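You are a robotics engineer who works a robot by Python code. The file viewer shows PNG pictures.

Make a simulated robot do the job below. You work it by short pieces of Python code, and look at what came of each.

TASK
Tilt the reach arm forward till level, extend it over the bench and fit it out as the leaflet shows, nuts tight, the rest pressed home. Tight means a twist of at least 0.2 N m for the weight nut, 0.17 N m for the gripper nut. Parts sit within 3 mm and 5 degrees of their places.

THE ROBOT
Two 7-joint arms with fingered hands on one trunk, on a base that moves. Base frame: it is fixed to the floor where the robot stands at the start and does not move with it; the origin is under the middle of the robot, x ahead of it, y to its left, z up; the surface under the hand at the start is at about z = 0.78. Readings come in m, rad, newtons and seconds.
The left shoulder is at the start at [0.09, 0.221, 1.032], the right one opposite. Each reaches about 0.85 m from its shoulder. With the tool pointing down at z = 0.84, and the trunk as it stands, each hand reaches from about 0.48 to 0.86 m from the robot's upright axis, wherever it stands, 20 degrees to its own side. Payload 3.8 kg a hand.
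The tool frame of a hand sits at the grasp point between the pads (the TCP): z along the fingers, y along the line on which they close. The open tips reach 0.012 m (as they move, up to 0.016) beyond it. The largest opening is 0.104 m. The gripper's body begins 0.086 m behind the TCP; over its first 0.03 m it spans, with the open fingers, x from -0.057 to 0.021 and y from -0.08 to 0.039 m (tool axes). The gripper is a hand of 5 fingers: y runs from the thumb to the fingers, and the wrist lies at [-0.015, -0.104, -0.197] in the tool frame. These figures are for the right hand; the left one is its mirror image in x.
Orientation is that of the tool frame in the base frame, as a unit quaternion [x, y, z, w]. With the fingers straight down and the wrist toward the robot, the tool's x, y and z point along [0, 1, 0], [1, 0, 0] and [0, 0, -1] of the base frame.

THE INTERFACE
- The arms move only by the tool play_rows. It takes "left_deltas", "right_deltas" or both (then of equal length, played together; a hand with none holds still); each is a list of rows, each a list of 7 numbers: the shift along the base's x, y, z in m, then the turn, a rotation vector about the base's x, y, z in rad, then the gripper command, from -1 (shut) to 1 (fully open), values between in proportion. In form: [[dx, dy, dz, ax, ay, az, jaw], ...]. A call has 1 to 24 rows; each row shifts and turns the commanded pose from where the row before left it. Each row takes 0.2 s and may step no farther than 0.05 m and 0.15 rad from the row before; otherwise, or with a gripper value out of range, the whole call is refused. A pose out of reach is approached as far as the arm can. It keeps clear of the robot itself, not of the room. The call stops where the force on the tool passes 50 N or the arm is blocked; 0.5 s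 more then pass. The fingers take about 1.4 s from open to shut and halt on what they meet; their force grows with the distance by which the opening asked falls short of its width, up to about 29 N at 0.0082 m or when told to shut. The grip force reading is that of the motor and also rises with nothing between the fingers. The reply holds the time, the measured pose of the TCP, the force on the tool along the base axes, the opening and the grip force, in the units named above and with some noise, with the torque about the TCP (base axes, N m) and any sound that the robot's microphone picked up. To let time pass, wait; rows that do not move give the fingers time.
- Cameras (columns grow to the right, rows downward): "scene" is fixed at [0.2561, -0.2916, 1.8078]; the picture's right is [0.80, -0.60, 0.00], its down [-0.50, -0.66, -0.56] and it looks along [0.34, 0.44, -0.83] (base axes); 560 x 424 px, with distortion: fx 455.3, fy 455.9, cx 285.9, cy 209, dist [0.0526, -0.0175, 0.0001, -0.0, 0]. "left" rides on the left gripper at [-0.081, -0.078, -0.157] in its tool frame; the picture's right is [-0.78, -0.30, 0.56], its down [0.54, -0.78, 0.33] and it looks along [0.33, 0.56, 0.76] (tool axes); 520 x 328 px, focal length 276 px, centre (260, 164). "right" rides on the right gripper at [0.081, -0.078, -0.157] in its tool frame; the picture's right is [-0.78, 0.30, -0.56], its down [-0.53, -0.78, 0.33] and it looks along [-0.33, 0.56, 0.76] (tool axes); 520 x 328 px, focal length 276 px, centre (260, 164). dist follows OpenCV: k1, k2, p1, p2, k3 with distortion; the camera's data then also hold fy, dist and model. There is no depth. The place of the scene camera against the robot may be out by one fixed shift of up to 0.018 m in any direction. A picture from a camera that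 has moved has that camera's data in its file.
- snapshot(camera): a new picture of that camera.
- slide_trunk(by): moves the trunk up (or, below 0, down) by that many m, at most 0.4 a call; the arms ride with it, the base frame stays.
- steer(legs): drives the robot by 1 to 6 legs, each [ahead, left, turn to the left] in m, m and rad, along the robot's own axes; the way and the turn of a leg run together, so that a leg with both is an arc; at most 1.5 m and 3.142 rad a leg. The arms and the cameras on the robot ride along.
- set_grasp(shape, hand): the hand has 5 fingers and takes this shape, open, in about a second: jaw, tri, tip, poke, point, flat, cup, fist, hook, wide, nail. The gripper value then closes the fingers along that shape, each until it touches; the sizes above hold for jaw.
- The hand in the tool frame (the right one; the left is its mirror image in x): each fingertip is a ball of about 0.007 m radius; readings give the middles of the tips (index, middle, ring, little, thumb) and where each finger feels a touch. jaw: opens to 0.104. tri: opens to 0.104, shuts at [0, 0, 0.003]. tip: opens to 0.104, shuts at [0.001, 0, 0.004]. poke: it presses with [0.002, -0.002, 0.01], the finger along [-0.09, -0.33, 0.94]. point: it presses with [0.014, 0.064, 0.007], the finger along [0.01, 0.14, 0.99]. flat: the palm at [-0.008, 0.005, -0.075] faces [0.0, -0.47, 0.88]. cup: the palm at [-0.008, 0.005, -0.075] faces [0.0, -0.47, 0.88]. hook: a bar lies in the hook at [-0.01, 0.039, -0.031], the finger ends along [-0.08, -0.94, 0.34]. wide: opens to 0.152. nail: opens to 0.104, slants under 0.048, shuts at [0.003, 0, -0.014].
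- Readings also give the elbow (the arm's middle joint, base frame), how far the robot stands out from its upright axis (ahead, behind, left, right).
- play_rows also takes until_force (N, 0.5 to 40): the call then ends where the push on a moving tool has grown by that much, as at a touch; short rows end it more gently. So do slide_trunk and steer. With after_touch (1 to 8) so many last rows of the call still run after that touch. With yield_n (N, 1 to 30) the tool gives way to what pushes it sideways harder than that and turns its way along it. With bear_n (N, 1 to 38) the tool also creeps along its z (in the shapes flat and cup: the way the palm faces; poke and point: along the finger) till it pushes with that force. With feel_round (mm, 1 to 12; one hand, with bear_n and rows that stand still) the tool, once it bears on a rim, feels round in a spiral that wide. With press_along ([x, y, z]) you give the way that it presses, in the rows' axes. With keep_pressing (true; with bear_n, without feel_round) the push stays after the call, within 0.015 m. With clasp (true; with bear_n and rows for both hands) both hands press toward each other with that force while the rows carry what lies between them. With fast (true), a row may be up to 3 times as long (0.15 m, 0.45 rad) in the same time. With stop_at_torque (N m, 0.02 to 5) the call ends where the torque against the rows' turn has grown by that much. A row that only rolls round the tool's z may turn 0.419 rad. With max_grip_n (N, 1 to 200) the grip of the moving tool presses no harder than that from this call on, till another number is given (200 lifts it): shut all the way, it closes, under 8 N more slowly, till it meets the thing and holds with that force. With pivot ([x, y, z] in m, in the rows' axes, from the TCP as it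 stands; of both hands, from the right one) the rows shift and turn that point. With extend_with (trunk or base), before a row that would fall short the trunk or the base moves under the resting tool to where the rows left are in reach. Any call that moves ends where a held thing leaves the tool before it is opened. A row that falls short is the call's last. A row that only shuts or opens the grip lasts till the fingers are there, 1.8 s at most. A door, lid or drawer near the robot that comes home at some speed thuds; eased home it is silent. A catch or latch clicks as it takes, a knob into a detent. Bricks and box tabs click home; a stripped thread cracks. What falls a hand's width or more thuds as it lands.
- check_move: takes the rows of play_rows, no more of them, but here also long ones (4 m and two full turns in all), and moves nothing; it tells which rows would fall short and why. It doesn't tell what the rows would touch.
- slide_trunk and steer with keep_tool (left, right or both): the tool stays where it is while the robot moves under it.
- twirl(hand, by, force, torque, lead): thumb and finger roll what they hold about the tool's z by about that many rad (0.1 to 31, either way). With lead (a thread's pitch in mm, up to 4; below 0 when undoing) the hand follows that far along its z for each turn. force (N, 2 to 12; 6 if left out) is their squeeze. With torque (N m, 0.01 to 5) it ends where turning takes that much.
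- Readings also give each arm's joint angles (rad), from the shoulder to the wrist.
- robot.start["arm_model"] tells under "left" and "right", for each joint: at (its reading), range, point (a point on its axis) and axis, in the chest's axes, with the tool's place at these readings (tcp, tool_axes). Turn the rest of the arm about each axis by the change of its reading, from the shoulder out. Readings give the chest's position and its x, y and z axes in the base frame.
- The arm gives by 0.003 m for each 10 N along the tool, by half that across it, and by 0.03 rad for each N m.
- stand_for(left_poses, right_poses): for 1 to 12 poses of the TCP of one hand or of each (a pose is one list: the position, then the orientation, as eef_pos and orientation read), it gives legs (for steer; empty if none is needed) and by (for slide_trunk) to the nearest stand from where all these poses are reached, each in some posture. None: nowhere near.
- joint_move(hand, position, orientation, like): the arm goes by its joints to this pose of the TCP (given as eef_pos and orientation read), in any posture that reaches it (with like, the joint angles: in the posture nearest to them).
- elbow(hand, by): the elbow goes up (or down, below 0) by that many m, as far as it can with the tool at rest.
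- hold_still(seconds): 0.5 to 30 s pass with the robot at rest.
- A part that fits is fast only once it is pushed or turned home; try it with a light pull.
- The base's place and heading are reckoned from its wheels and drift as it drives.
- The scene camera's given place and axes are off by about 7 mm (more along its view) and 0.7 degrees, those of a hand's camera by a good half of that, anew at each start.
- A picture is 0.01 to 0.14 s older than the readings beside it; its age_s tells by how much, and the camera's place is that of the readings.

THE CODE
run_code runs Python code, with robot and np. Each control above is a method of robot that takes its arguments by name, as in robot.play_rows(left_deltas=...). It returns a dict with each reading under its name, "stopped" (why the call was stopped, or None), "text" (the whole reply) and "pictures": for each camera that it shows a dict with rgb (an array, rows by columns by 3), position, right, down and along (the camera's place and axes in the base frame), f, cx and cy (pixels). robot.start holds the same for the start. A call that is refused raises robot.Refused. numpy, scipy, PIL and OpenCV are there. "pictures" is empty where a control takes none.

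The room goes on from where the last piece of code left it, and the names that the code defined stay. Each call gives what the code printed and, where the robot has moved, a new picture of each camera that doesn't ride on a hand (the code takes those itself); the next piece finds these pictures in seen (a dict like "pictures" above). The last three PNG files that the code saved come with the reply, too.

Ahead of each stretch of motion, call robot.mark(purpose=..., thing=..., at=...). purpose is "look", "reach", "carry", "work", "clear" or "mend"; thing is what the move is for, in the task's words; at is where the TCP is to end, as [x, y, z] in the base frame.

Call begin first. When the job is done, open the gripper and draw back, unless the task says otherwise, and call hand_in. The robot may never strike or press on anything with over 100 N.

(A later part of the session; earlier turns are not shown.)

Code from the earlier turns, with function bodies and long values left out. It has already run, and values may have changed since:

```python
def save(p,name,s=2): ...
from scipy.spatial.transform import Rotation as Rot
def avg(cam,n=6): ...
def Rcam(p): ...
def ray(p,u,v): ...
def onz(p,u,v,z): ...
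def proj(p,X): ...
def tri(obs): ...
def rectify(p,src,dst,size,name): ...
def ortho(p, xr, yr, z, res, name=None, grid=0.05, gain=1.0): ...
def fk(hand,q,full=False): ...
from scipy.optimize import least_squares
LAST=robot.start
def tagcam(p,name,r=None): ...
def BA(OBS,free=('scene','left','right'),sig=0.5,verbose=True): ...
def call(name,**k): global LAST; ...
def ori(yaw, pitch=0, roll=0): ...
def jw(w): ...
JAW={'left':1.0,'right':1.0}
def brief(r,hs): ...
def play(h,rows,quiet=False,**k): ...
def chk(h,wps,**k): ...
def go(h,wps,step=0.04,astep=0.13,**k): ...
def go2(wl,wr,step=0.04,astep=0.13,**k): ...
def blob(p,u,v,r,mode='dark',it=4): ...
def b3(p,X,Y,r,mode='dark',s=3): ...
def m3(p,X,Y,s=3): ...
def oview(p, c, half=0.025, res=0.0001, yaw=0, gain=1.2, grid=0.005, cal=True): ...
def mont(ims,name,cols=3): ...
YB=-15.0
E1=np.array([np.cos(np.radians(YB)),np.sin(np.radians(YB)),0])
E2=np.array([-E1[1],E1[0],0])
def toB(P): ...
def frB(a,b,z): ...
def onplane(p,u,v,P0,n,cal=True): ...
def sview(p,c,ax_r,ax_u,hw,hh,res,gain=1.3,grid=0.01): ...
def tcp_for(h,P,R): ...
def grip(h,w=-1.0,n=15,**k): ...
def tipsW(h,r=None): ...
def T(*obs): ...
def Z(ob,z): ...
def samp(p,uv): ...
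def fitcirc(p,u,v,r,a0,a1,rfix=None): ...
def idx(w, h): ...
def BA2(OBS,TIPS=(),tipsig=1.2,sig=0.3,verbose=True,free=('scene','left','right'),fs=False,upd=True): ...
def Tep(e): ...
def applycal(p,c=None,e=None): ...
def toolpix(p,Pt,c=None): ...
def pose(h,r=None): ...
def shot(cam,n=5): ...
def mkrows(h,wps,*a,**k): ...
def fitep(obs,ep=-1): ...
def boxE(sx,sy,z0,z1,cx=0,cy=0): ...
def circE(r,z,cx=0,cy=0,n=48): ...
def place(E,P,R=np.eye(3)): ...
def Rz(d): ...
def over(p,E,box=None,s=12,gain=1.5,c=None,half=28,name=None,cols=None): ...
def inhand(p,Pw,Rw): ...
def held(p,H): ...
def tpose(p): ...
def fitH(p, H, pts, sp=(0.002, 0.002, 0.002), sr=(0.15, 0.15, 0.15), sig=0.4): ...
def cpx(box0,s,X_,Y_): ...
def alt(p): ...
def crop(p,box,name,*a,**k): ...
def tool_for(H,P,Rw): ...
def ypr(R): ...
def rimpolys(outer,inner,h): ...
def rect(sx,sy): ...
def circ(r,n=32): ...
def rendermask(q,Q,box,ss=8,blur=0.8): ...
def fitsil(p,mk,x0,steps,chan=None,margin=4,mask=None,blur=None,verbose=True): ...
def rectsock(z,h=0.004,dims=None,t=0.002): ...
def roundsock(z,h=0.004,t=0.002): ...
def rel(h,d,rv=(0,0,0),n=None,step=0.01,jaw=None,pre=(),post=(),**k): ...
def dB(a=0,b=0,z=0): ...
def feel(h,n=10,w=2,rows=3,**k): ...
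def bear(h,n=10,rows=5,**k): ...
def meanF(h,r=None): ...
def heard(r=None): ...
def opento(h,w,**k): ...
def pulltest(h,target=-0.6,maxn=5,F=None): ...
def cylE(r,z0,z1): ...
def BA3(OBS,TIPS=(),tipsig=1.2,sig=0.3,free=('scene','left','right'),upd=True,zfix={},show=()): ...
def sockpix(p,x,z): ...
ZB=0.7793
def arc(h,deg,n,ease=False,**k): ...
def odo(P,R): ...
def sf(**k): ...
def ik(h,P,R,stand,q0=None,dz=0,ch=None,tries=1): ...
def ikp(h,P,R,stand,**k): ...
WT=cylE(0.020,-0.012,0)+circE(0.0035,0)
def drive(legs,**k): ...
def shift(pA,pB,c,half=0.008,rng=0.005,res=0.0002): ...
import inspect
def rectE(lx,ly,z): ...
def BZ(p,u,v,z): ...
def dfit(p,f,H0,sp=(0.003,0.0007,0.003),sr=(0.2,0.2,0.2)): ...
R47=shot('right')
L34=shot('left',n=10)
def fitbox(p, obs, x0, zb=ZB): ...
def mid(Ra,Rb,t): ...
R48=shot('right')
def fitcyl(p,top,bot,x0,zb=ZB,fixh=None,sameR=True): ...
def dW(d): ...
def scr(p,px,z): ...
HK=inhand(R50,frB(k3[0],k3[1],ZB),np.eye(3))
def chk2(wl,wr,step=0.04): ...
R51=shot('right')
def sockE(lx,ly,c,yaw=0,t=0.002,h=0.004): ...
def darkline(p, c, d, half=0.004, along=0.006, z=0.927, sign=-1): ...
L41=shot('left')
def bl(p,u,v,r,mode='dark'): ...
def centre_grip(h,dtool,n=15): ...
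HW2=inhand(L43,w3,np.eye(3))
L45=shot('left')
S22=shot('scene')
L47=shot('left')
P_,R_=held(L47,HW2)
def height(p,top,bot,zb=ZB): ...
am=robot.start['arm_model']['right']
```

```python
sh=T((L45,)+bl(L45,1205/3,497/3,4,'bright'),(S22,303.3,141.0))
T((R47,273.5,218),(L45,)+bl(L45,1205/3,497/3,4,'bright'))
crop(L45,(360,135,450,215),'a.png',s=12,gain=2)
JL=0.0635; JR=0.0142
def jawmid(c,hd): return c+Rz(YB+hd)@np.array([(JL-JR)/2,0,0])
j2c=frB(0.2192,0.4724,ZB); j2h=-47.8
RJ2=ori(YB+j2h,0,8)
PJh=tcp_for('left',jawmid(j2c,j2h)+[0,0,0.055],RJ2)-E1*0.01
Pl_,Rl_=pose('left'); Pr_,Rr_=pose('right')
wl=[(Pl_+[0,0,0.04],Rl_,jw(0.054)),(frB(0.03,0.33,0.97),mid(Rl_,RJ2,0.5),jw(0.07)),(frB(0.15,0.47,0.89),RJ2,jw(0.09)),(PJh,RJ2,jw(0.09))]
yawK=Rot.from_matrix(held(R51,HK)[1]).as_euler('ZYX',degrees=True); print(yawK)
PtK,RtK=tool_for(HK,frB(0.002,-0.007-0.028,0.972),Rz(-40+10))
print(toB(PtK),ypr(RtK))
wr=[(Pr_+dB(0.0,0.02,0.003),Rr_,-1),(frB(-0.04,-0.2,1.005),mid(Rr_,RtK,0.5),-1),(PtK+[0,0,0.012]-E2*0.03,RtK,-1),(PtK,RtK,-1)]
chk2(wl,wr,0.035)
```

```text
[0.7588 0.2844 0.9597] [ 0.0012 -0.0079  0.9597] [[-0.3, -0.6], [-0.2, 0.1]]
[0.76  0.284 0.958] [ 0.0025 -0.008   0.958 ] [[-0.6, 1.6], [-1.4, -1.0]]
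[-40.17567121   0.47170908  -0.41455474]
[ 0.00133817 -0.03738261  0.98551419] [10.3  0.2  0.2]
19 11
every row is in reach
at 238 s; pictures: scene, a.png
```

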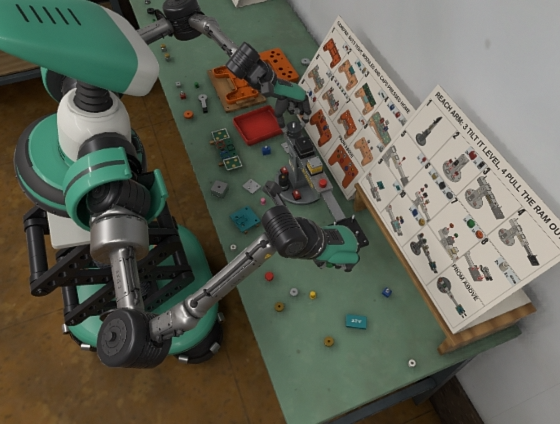

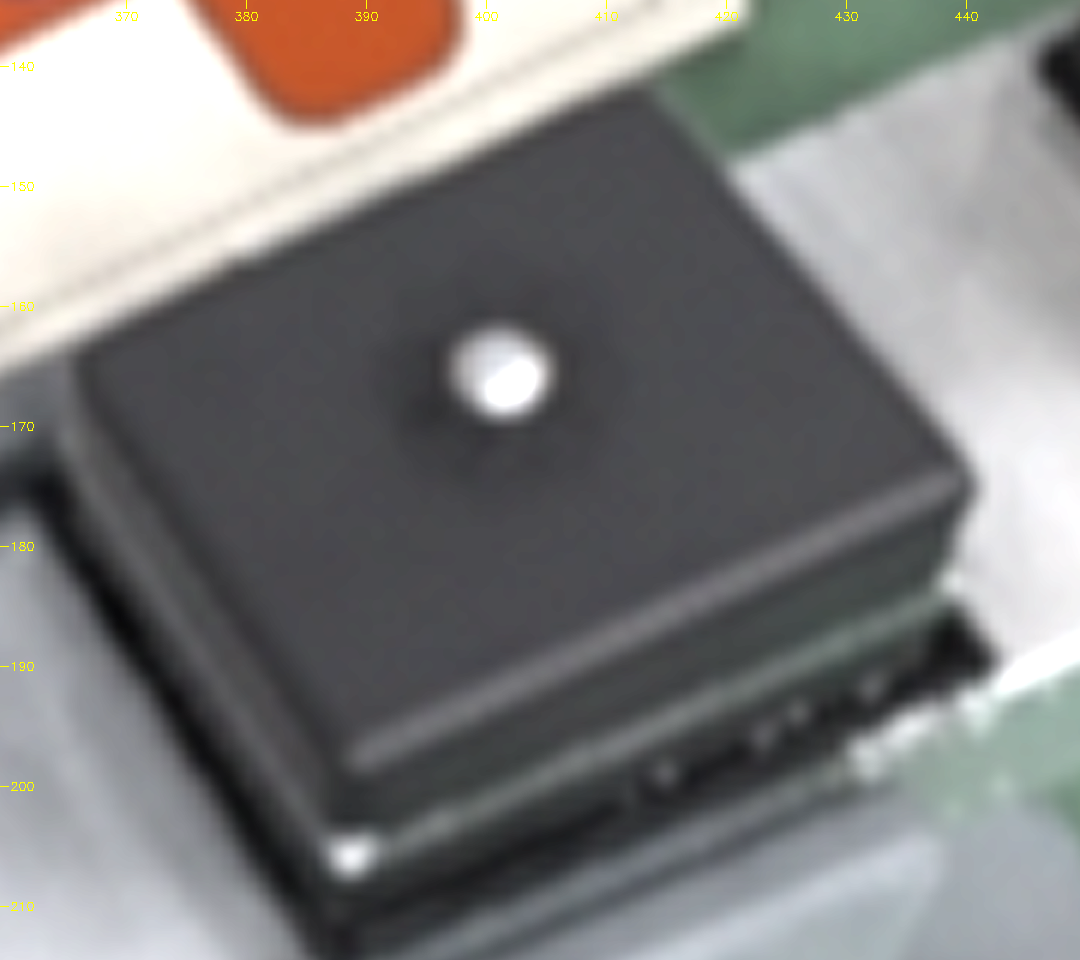

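```python
def go2d(wl,wr,step=0.04,dl=0,dr=0,sl=None,sr=None,**k):
    a=mkrows('left',wl,sl or step,0.13); b=mkrows('right',wr,sr or step,0.13)
    a=[[0]*6+[JAW['left']]]*dl+a; b=[[0]*6+[JAW['right']]]*dr+b
    n=max(len(a),len(b)); a=a+[[0]*6+[a[-1][6]]]*(n-len(a)); b=b+[[0]*6+[b[-1][6]]]*(n-len(b))
    a=[list(map(float,x)) for x in a]; b=[list(map(float,x)) for x in b]
    for i in range(0,n,24):
        r=call('play_rows',left_deltas=a[i:i+24],right_deltas=b[i:i+24],**k)
        JAW['left']=a[min(i+23,n-1)][6]; JAW['right']=b[min(i+23,n-1)][6]
        print(n,r['stopped'],[ (h,np.round(toB(pose(h)[0]),4).tolist(),r[h+'_gripper_width'],r[h+'_wrist_force']) for h in ('left','right')], heard())
        if r['stopped']: break
    return r
robot.mark(purpose='clear',thing='weight',at=[float(x) for x in wl[0][0]])
opento('left',0.054)
robot.mark(purpose='carry',thing='green knob (right hand); left hand to a jaw',at=[float(x) for x in PtK])
go2d(wl,wr,0.035,dr=6,sr=0.03)
L48=shot('left'); R52=shot('right')
save(L48,'a.png',3); save(R52,'b.png',3)
```

```text
left p [0.778  0.3477 0.9484] F [0.9, -0.4, 0.1] T [0.01, -0.03, 0.02] w 0.0541 gf 0.0 q [1.962, 0.316, -1.375, 1.77, 1.091, -1.508, 1.499]
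stopped: None | time_s: 239.8 | left_mean force: [-0.17, 0.04, 0.3] | right_mean force: [-0.05, 0.15, -0.15] | right_touch: [[0.001, 0.011, 0.0044], -, -, -, [0.0012, -0.0127, 0.003]] | left joints allow a turn about the tool's z of: [2.793, -1.92]
19 None [('left', [0.2267, 0.4547, 0.8378], 0.0903, [0.4, -0.6, -0.4]), ('right', [-0.0003, -0.0376, 0.9855], 0.0165, [1.0, -0.6, 0.0])] []
at 244 s; pictures: scene, a.png, b.png
```

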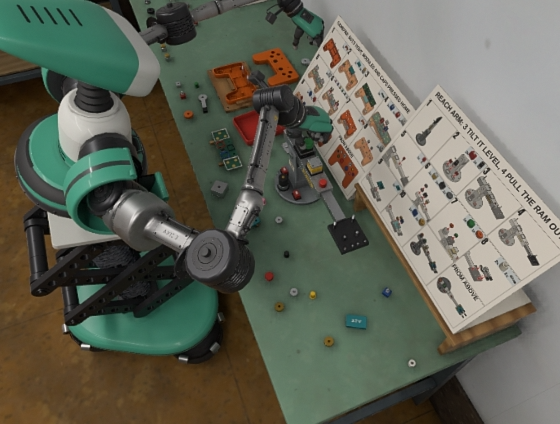

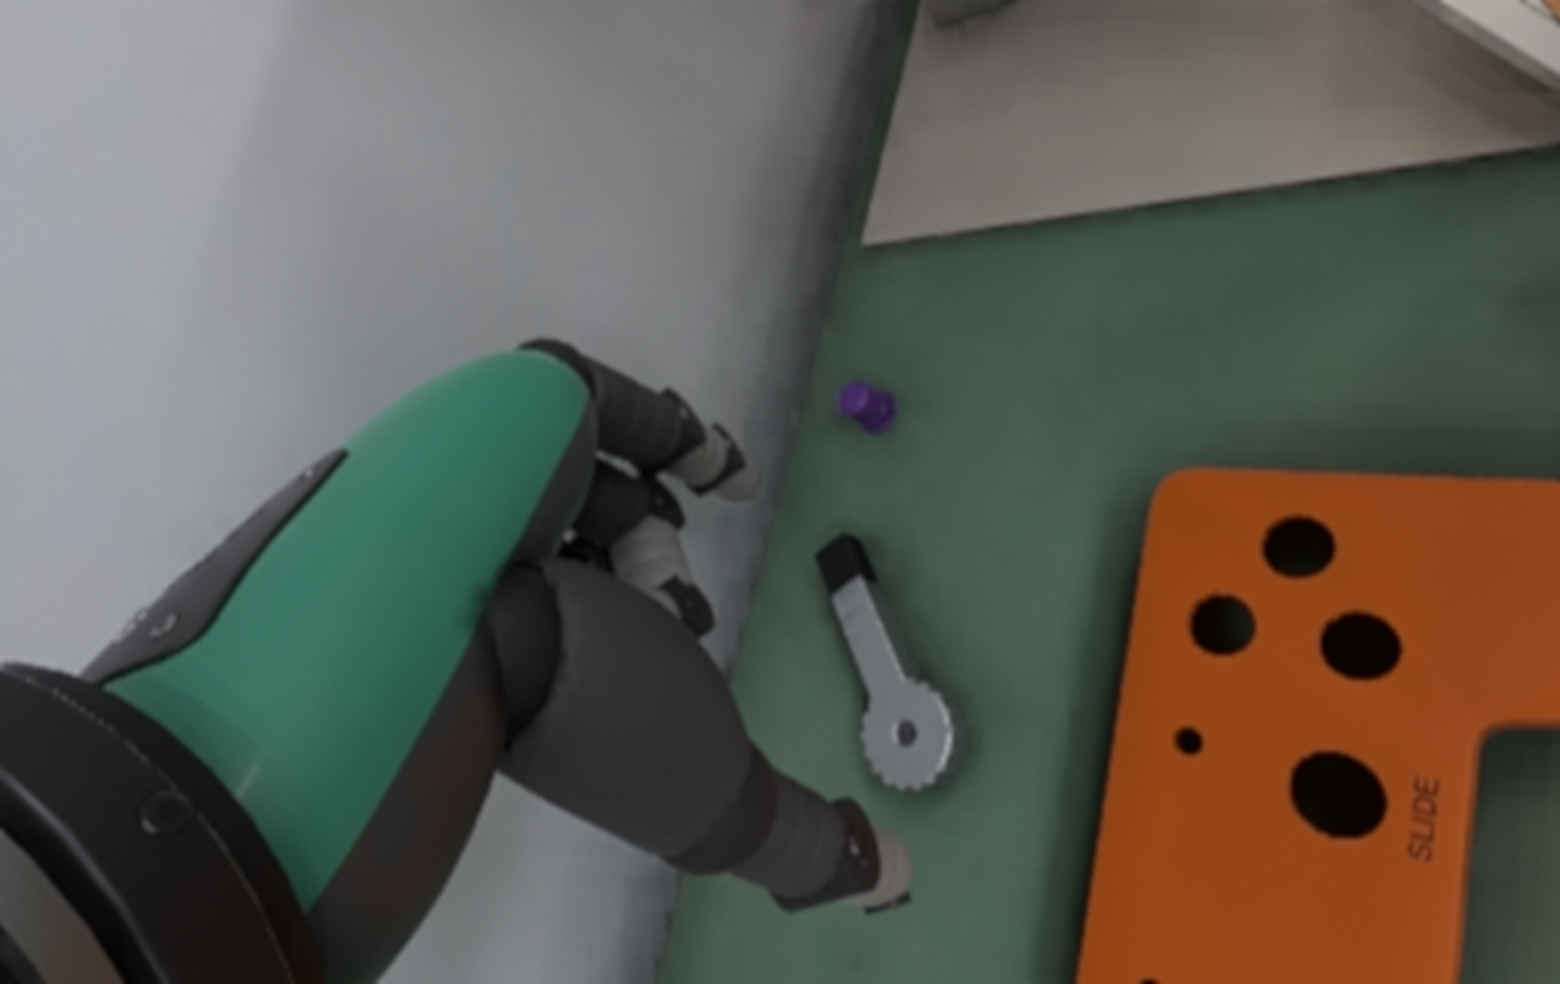

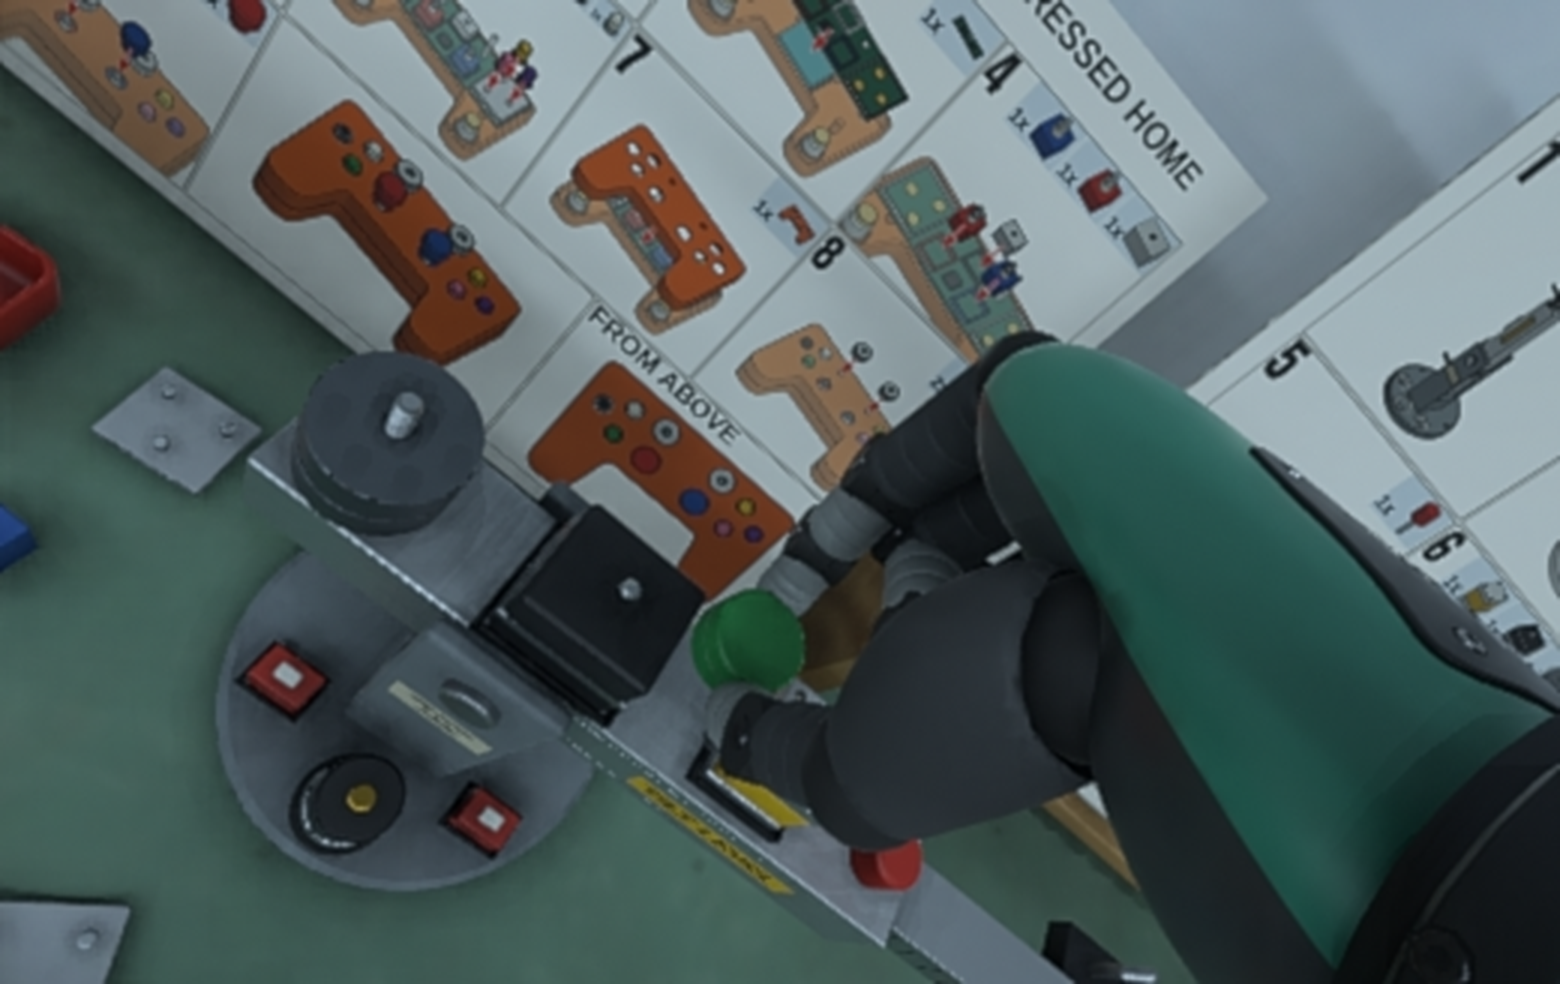

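```python
KNB=cylE(0.012,0,0.0124)
P_,R_=held(R52,HK); print(toB(P_))
E=place(KNB,P_,R_)+place(cylE(0.0025,0,0.006),frB(0.002,-0.0075,0.955))
over(R52,E,box=(185,170,285,245),s=13,name='b.png',gain=2); crop(R52,(185,170,285,245),'a.png',s=13,gain=2)
print(LAST['right_fingertips'],LAST['right_touch'],LAST['right_finger_force'])
```

```text
[ 0.00236906 -0.03488186  0.97314158]
[[0.0001, 0.0149, 0.0047], [-0.0077, -0.002, -0.0593], [-0.025, -0.0038, -0.0657], [-0.0365, -0.0043, -0.0713], [0.0008, -0.0166, 0.0027]] [[0.0005, 0.0118, 0.0045], None, None, None, [0.0026, -0.0108, 0.0038]] 6.6
at 244 s; pictures: b.png, a.png
```

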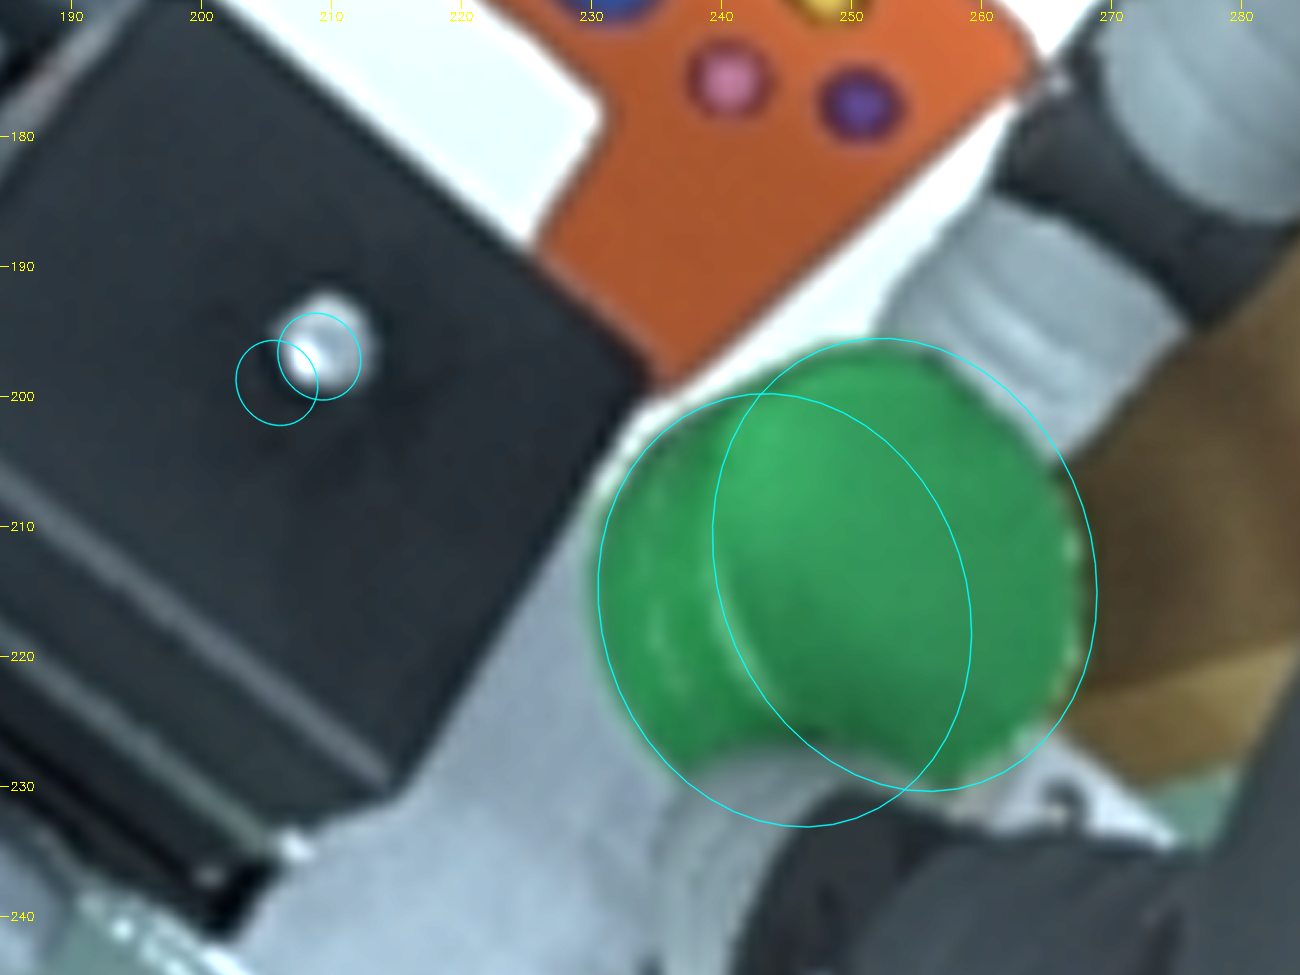

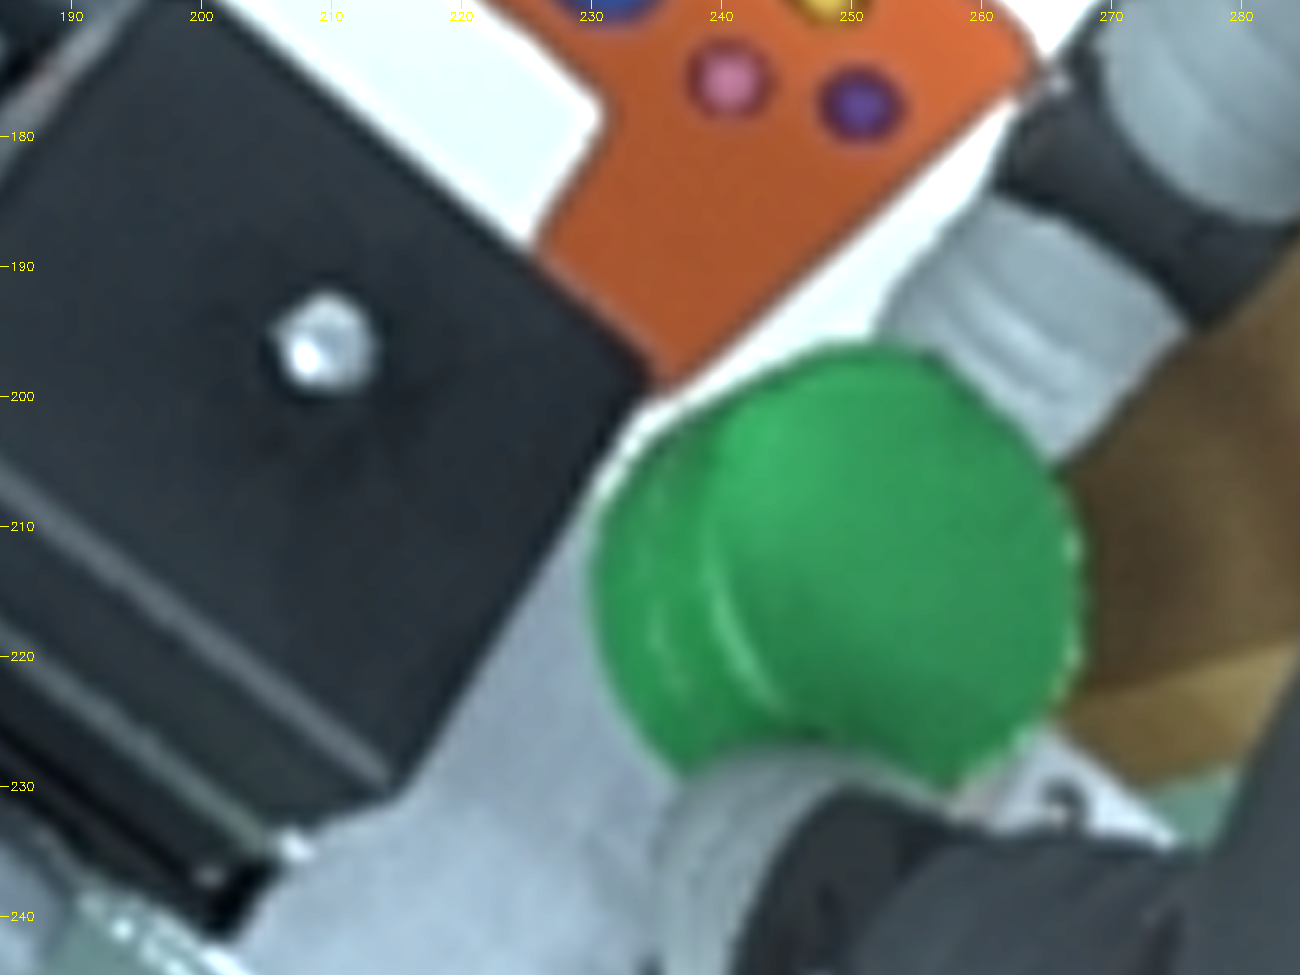

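```python
def fitheld_cyl(p,H,rad,hgt,top,bot,sp=(0.001,0.0004,0.001),sr=0.04,z0=0.0):
    pc=applycal(p); Pt_,Rt_=tpose(p); C=np.array(pc['position'])
    def mk(x): return (H[0]+x[:3],Rot.from_rotvec([x[3],x[4],0]).as_matrix()@H[1])
    def f(x):
        P_,R_=held(p,mk(x)); r=[]
        for pts,z in ((top,z0+hgt),(bot,z0)):
            for u,v in pts:
                d=onz(pc,u,v,P_[2])-C; o=R_.T@(C-P_); dd=R_.T@d; t=(z-o[2])/dd[2]; q=o+t*dd
                r.append((np.hypot(q[0],q[1])-rad)/0.00025)
        return np.r_[r,x[:3]/np.array(sp),x[3:]/sr]
    s=least_squares(f,np.zeros(5),x_scale=[.001]*3+[.02]*2); print('dH',np.round(s.x[:3]*1000,1),np.round(np.degrees(s.x[3:]),1),np.round(s.fun[:-5]*0.25,1))
    return mk(s.x)
HK2=fitheld_cyl(R52,HK,0.0118,0.0124,[(238.8,211),(267.9,215),(251,195.5),(257,230.6),(264.5,225),(266,206)],[(229.8,215),(233,224.5),(232,206.5)])
P_,R_=held(R52,HK2); print(toB(P_)*1000,Rot.from_matrix(Rz(-YB)@R_).as_euler('ZYX',degrees=True))
for z in (0.960,0.961,0.962): print(BZ(R52,209.8,195.9,z))
T((R52,209.8,195.9),(L45,401.3,165.5))
T((R52,410/3-.33,402/3-.33),(L45,316.3,203.5))
```

```text
dH [0.6 0.  0.1] [-1.6  0.7] [-0.  -0.   0.2  0.4 -0.2  0.   0.1 -0.2 -0.1]
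[  2.29763147 -34.23887425 973.0943034 ] [-15.36221224  -0.9821261    1.63957844]
[  3.5  -7.7 960. ]
[  3.   -7.5 961. ]
[  2.5  -7.3 962. ]
[0.7566 0.2875 0.9693] [-0.0016 -0.0055  0.9693] [[-0.9, 0.1], [0.3, -0.9]]
[0.7742 0.348  0.9693] [-4.000e-04  5.750e-02  9.693e-01] [[-0.6, 0.1], [0.1, -0.5]]
at 244 s; pictures: none, as the robot has not moved
```

```python
robot.mark(purpose='carry',thing='green knob',at=[float(x) for x in frB(0.002,-0.01,0.969)])
d1=dW(dB(0.0007,0.0268,-0.005)); d2=dW(dB(0,0,-0.004))
play('right',[[*map(float,d1/3),0,0,0,-1]]*3+[[*map(float,d2),0,0,0,-1]]+[[0,0,0,0,0,0,-1]]*2)
R53=shot('right'); P_,R_=held(R53,HK2); print(toB(P_)*1000)
a=over(R53,place(KNB,P_,R_)+place(rectE(0.034,0.040,0),frB(0.003,-0.0074,0.955),Rz(YB)),box=(200,170,300,260),s=10,name='a.png',gain=2)
```

```text
right p [0.7582 0.2816 0.9763] F [-0.1, -0.5, -0.2] T [0.01, -0.01, 0.01] w 0.0165 gf 6.8 q [2.251, 1.035, -1.571, 2.058, 1.412, -1.351, 0.899]
stopped: None | time_s: 245.4 | left_mean force: [0.15, 0.43, -0.28] | right_mean force: [0.12, 0.07, 0.47] | right_touch: [[0.001, 0.0122, 0.0033], -, -, -, [0.0023, -0.011, 0.0035]] | right joints allow a turn about the tool's z of: [2.618, -2.967]
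[  2.13802191  -7.84527162 963.21592092]
at 245 s; pictures: scene, a.png
```

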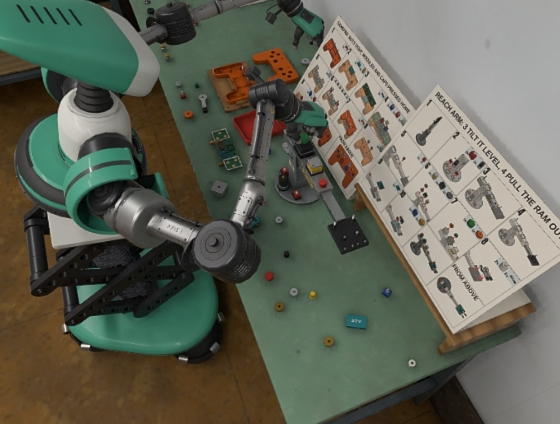

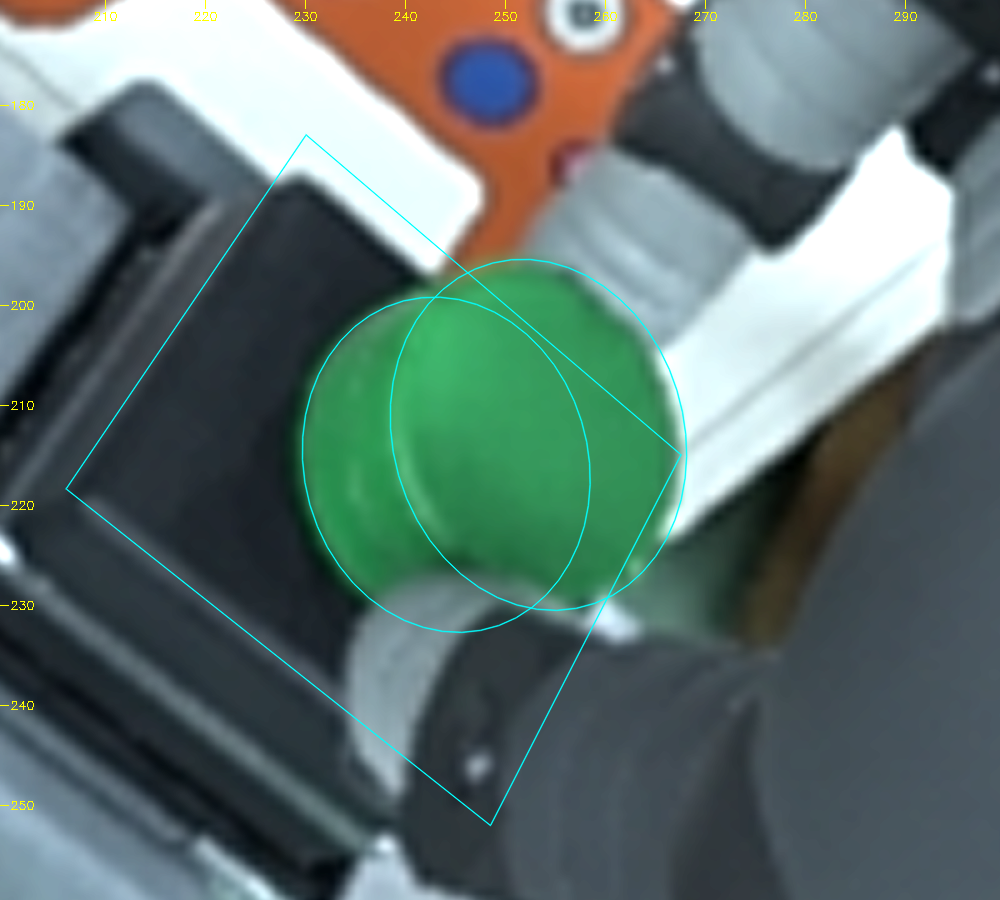

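```python
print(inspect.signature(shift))
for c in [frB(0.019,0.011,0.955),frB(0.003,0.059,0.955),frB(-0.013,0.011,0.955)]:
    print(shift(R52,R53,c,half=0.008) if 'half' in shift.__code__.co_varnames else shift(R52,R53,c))
a=oview(R52,frB(0.003,-0.0074,0.955),half=0.03,yaw=YB,gain=2.5); b=oview(R53,frB(0.003,-0.0074,0.955),half=0.03,yaw=YB,gain=2.5)
mont([a,b],'a.png',2)
```

```text
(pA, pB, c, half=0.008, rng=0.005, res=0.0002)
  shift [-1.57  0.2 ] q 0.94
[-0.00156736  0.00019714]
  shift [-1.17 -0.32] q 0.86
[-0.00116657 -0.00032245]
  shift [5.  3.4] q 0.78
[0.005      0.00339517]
at 245 s; pictures: a.png
```

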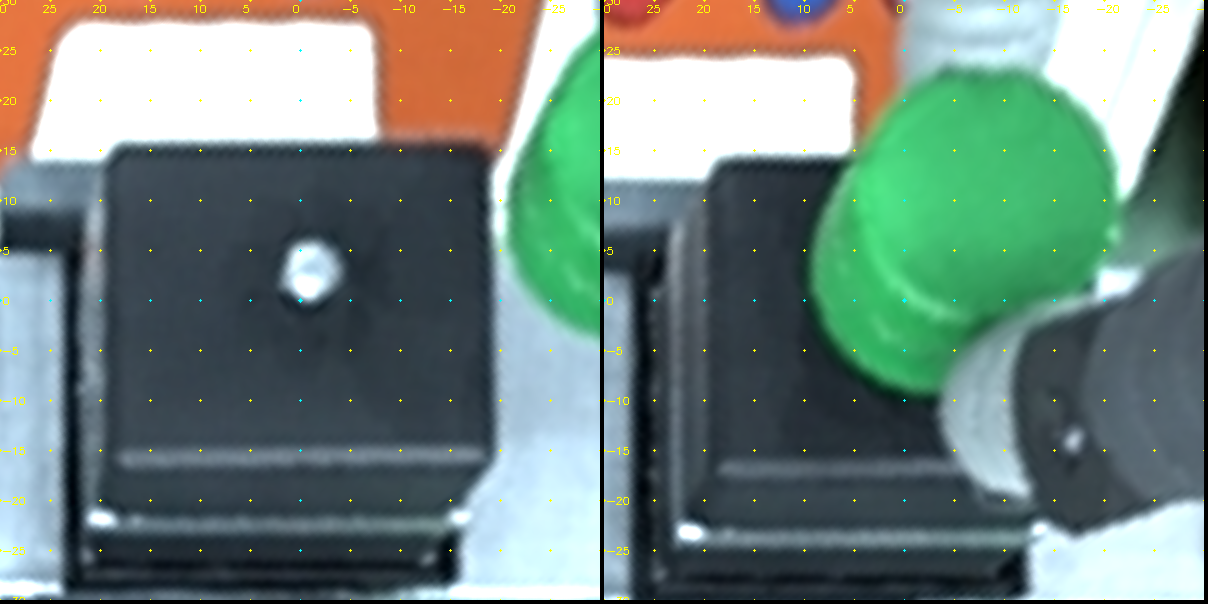

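```python
robot.mark(purpose='work',thing='green knob',at=[float(x) for x in frB(0.002,-0.01,0.969)])
d1=dW(dB(-0.0005,0.0004,-0.0003)); d2=dW(dB(0,0,-0.002))
z0=pose('right')[0][2]
r=play('right',[[*map(float,d1),0,0,0,-1]]+[[*map(float,d2),0,0,0,-1]]*6,until_force=5)
print(heard(), pose('right')[0][2]-z0)
R54=shot('right'); P_,R_=held(R54,HK2); print(toB(P_)*1000)
a=over(R54,place(KNB,P_,R_),box=(200,170,300,260),s=10,name='a.png',gain=2)
```

```text
right p [0.7576 0.2819 0.9685] F [1.6, -2.4, 1.0] T [-0.03, -0.04, 0.0] w 0.0178 gf 11.7 q [2.232, 1.044, -1.576, 2.073, 1.391, -1.337, 0.909]
stopped: stopped in row 7 (right hand): the force on the tool changed by as much as was asked; the commanded pose now lies on the row's line, as far along as the tool got | time_s: 247.6 | right_touch: [[0.0017, 0.0127, 0.0042], -, -, -, [0.0013, -0.0113, 0.0039]] | right joints allow a turn about the tool's z of: [2.618, -3.316] | stopped in row 7 (right hand): the force on the tool changed by as much as was asked; the commanded pose now lies on the row's line, as far along as the tool got
[] -0.007799999999999918
[  1.3669076   -8.41970946 954.65205394]
at 248 s; pictures: scene, a.png
```

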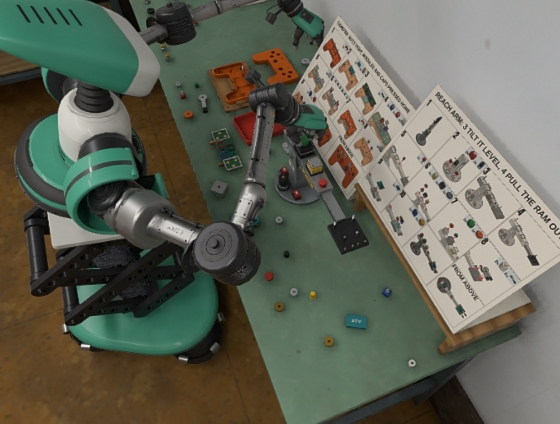

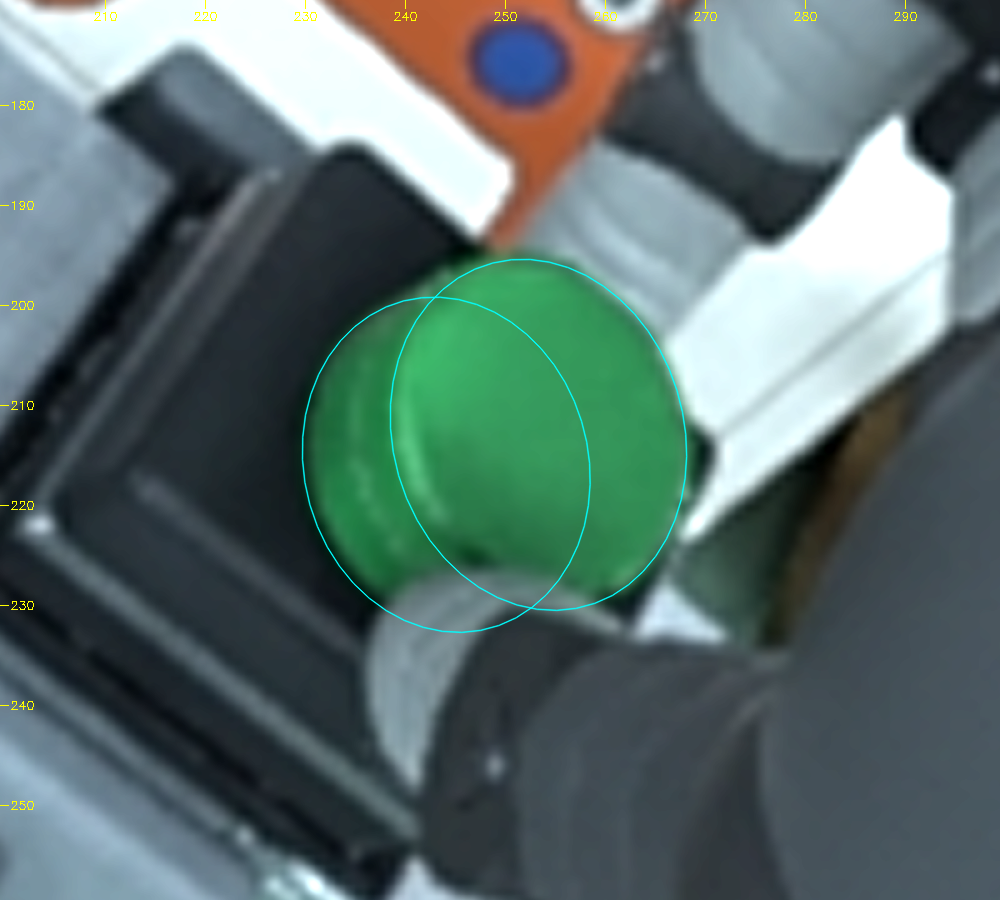

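```python
r=play('right',[[*map(float,dW(dB(0.0005,-0.0005,-0.0015))),0,0,0,-1]]+[[0,0,-0.0015,0,0,0,-1]]*5,until_force=9)
print(heard())
R55=shot('right'); P_,R_=held(R55,HK2); print(toB(P_)*1000)
a=over(R55,place(KNB,P_,R_),box=(200,170,300,260),s=10,name='a.png',gain=2)
```

```text
right p [0.7597 0.2803 0.9672] F [1.1, -0.3, 3.4] T [-0.04, -0.02, 0.02] w 0.0178 gf 14.1 q [2.225, 1.047, -1.571, 2.077, 1.381, -1.333, 0.913]
stopped: stopped in row 6 (right hand): the force on the tool changed by as much as was asked; the commanded pose now lies on the row's line, as far along as the tool got | time_s: 249.3 | right_touch: [[0.0011, 0.0124, 0.0041], -, -, -, [0.0009, -0.0109, 0.0028]] | right joints allow a turn about the tool's z of: [2.618, -3.316] | stopped in row 6 (right hand): the force on the tool changed by as much as was asked; the commanded pose now lies on the row's line, as far along as the tool got
[]
[  4.09620218  -9.01956322 954.15457743]
at 249 s; pictures: scene, a.png
```

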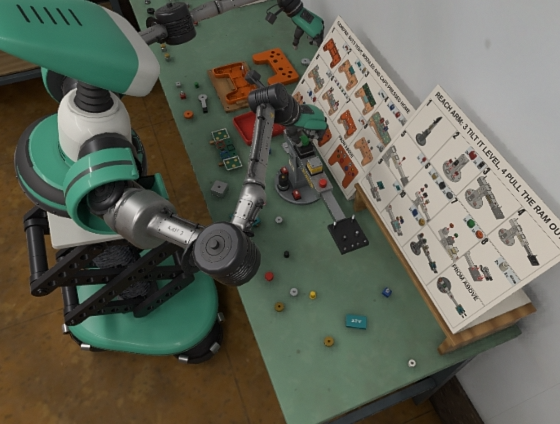

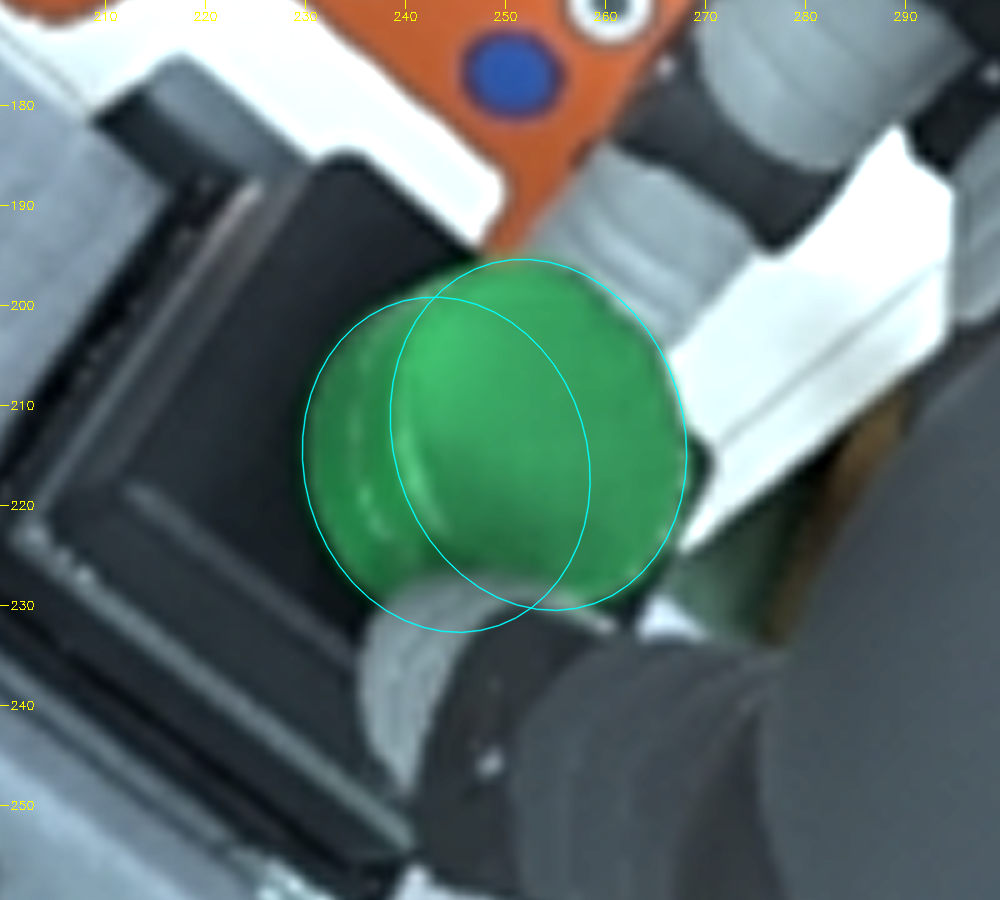

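```python
pulltest('right',target=-0.8,maxn=4)
R56=shot('right'); P_,R_=held(R56,HK2); print(toB(P_)*1000)
a=crop(R55,(200,170,300,260),'/tmp/x.png',s=8,gain=2);b=crop(R56,(200,170,300,260),'/tmp/x.png',s=8,gain=2); mont([a,b],'a.png',2)
```

```text
0.0015 [0.7628, 0.2846, 0.9677] [ 1.72 -1.73  1.01] [1.9, -1.8, 0.3] 13.9 []
0.0022 [0.7624, 0.2855, 0.9675] [ 1.63 -1.53 -0.41] [1.8, -1.5, -0.8] 13.9 []
0.0026 [0.7624, 0.2855, 0.9678] [ 1.19 -1.8  -0.52] [1.7, -1.2, -1.5] 13.9 []
0.003 [0.7622, 0.2847, 0.969] [ 1.47 -1.19 -0.54] [0.7, -2.1, 0.3] 14.0 []
[  3.49838806  -8.16818894 957.07541165]
at 252 s; pictures: scene, a.png
```

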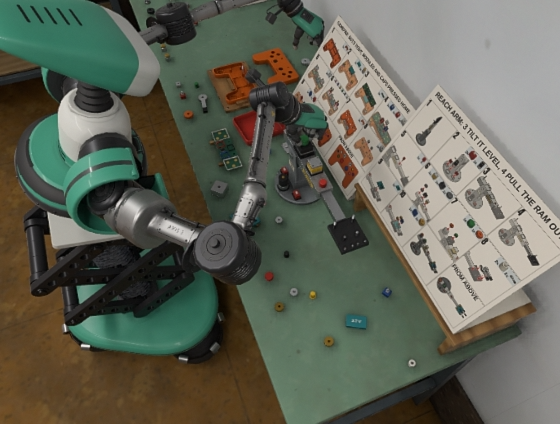

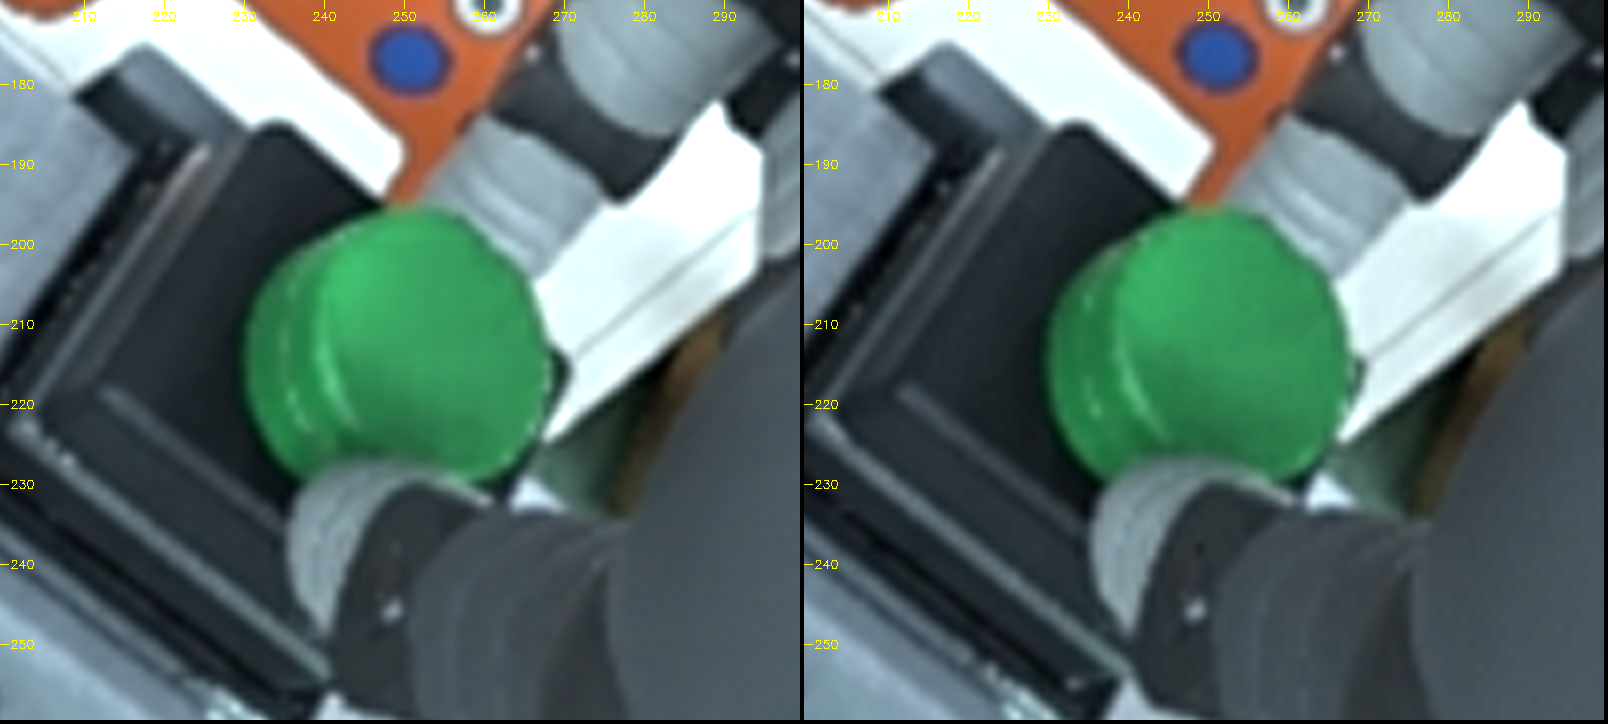

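```python
r=play('right',[[0.0005,-0.0006,0.0013,0,0,0,-1]]+[[0,0,0,0,0,0,-1]]*4)
R57=shot('right'); P_,R_=held(R57,HK2); print(toB(P_)*1000)
a=crop(R55,(200,170,300,260),'/tmp/x.png',s=8,gain=2);b=crop(R57,(200,170,300,260),'/tmp/x.png',s=8,gain=2); mont([a,b],'a.png',2)
```

```text
right p [0.7568 0.2808 0.9708] F [0.3, 0.5, -0.1] T [0.01, -0.01, 0.02] w 0.0159 gf 6.3 q [2.231, 1.042, -1.564, 2.063, 1.401, -1.346, 0.89]
stopped: None | time_s: 253.3 | left_mean force: [0.0, -0.14, -0.2] | right_mean force: [0.39, -0.14, -0.31] | right_touch: [[0.0008, 0.012, 0.004], -, -, -, [0.0021, -0.0113, 0.0032]] | right joints allow a turn about the tool's z of: [2.618, -3.142]
[  2.75441893  -9.79880482 959.21239812]
at 253 s; pictures: scene, a.png
```

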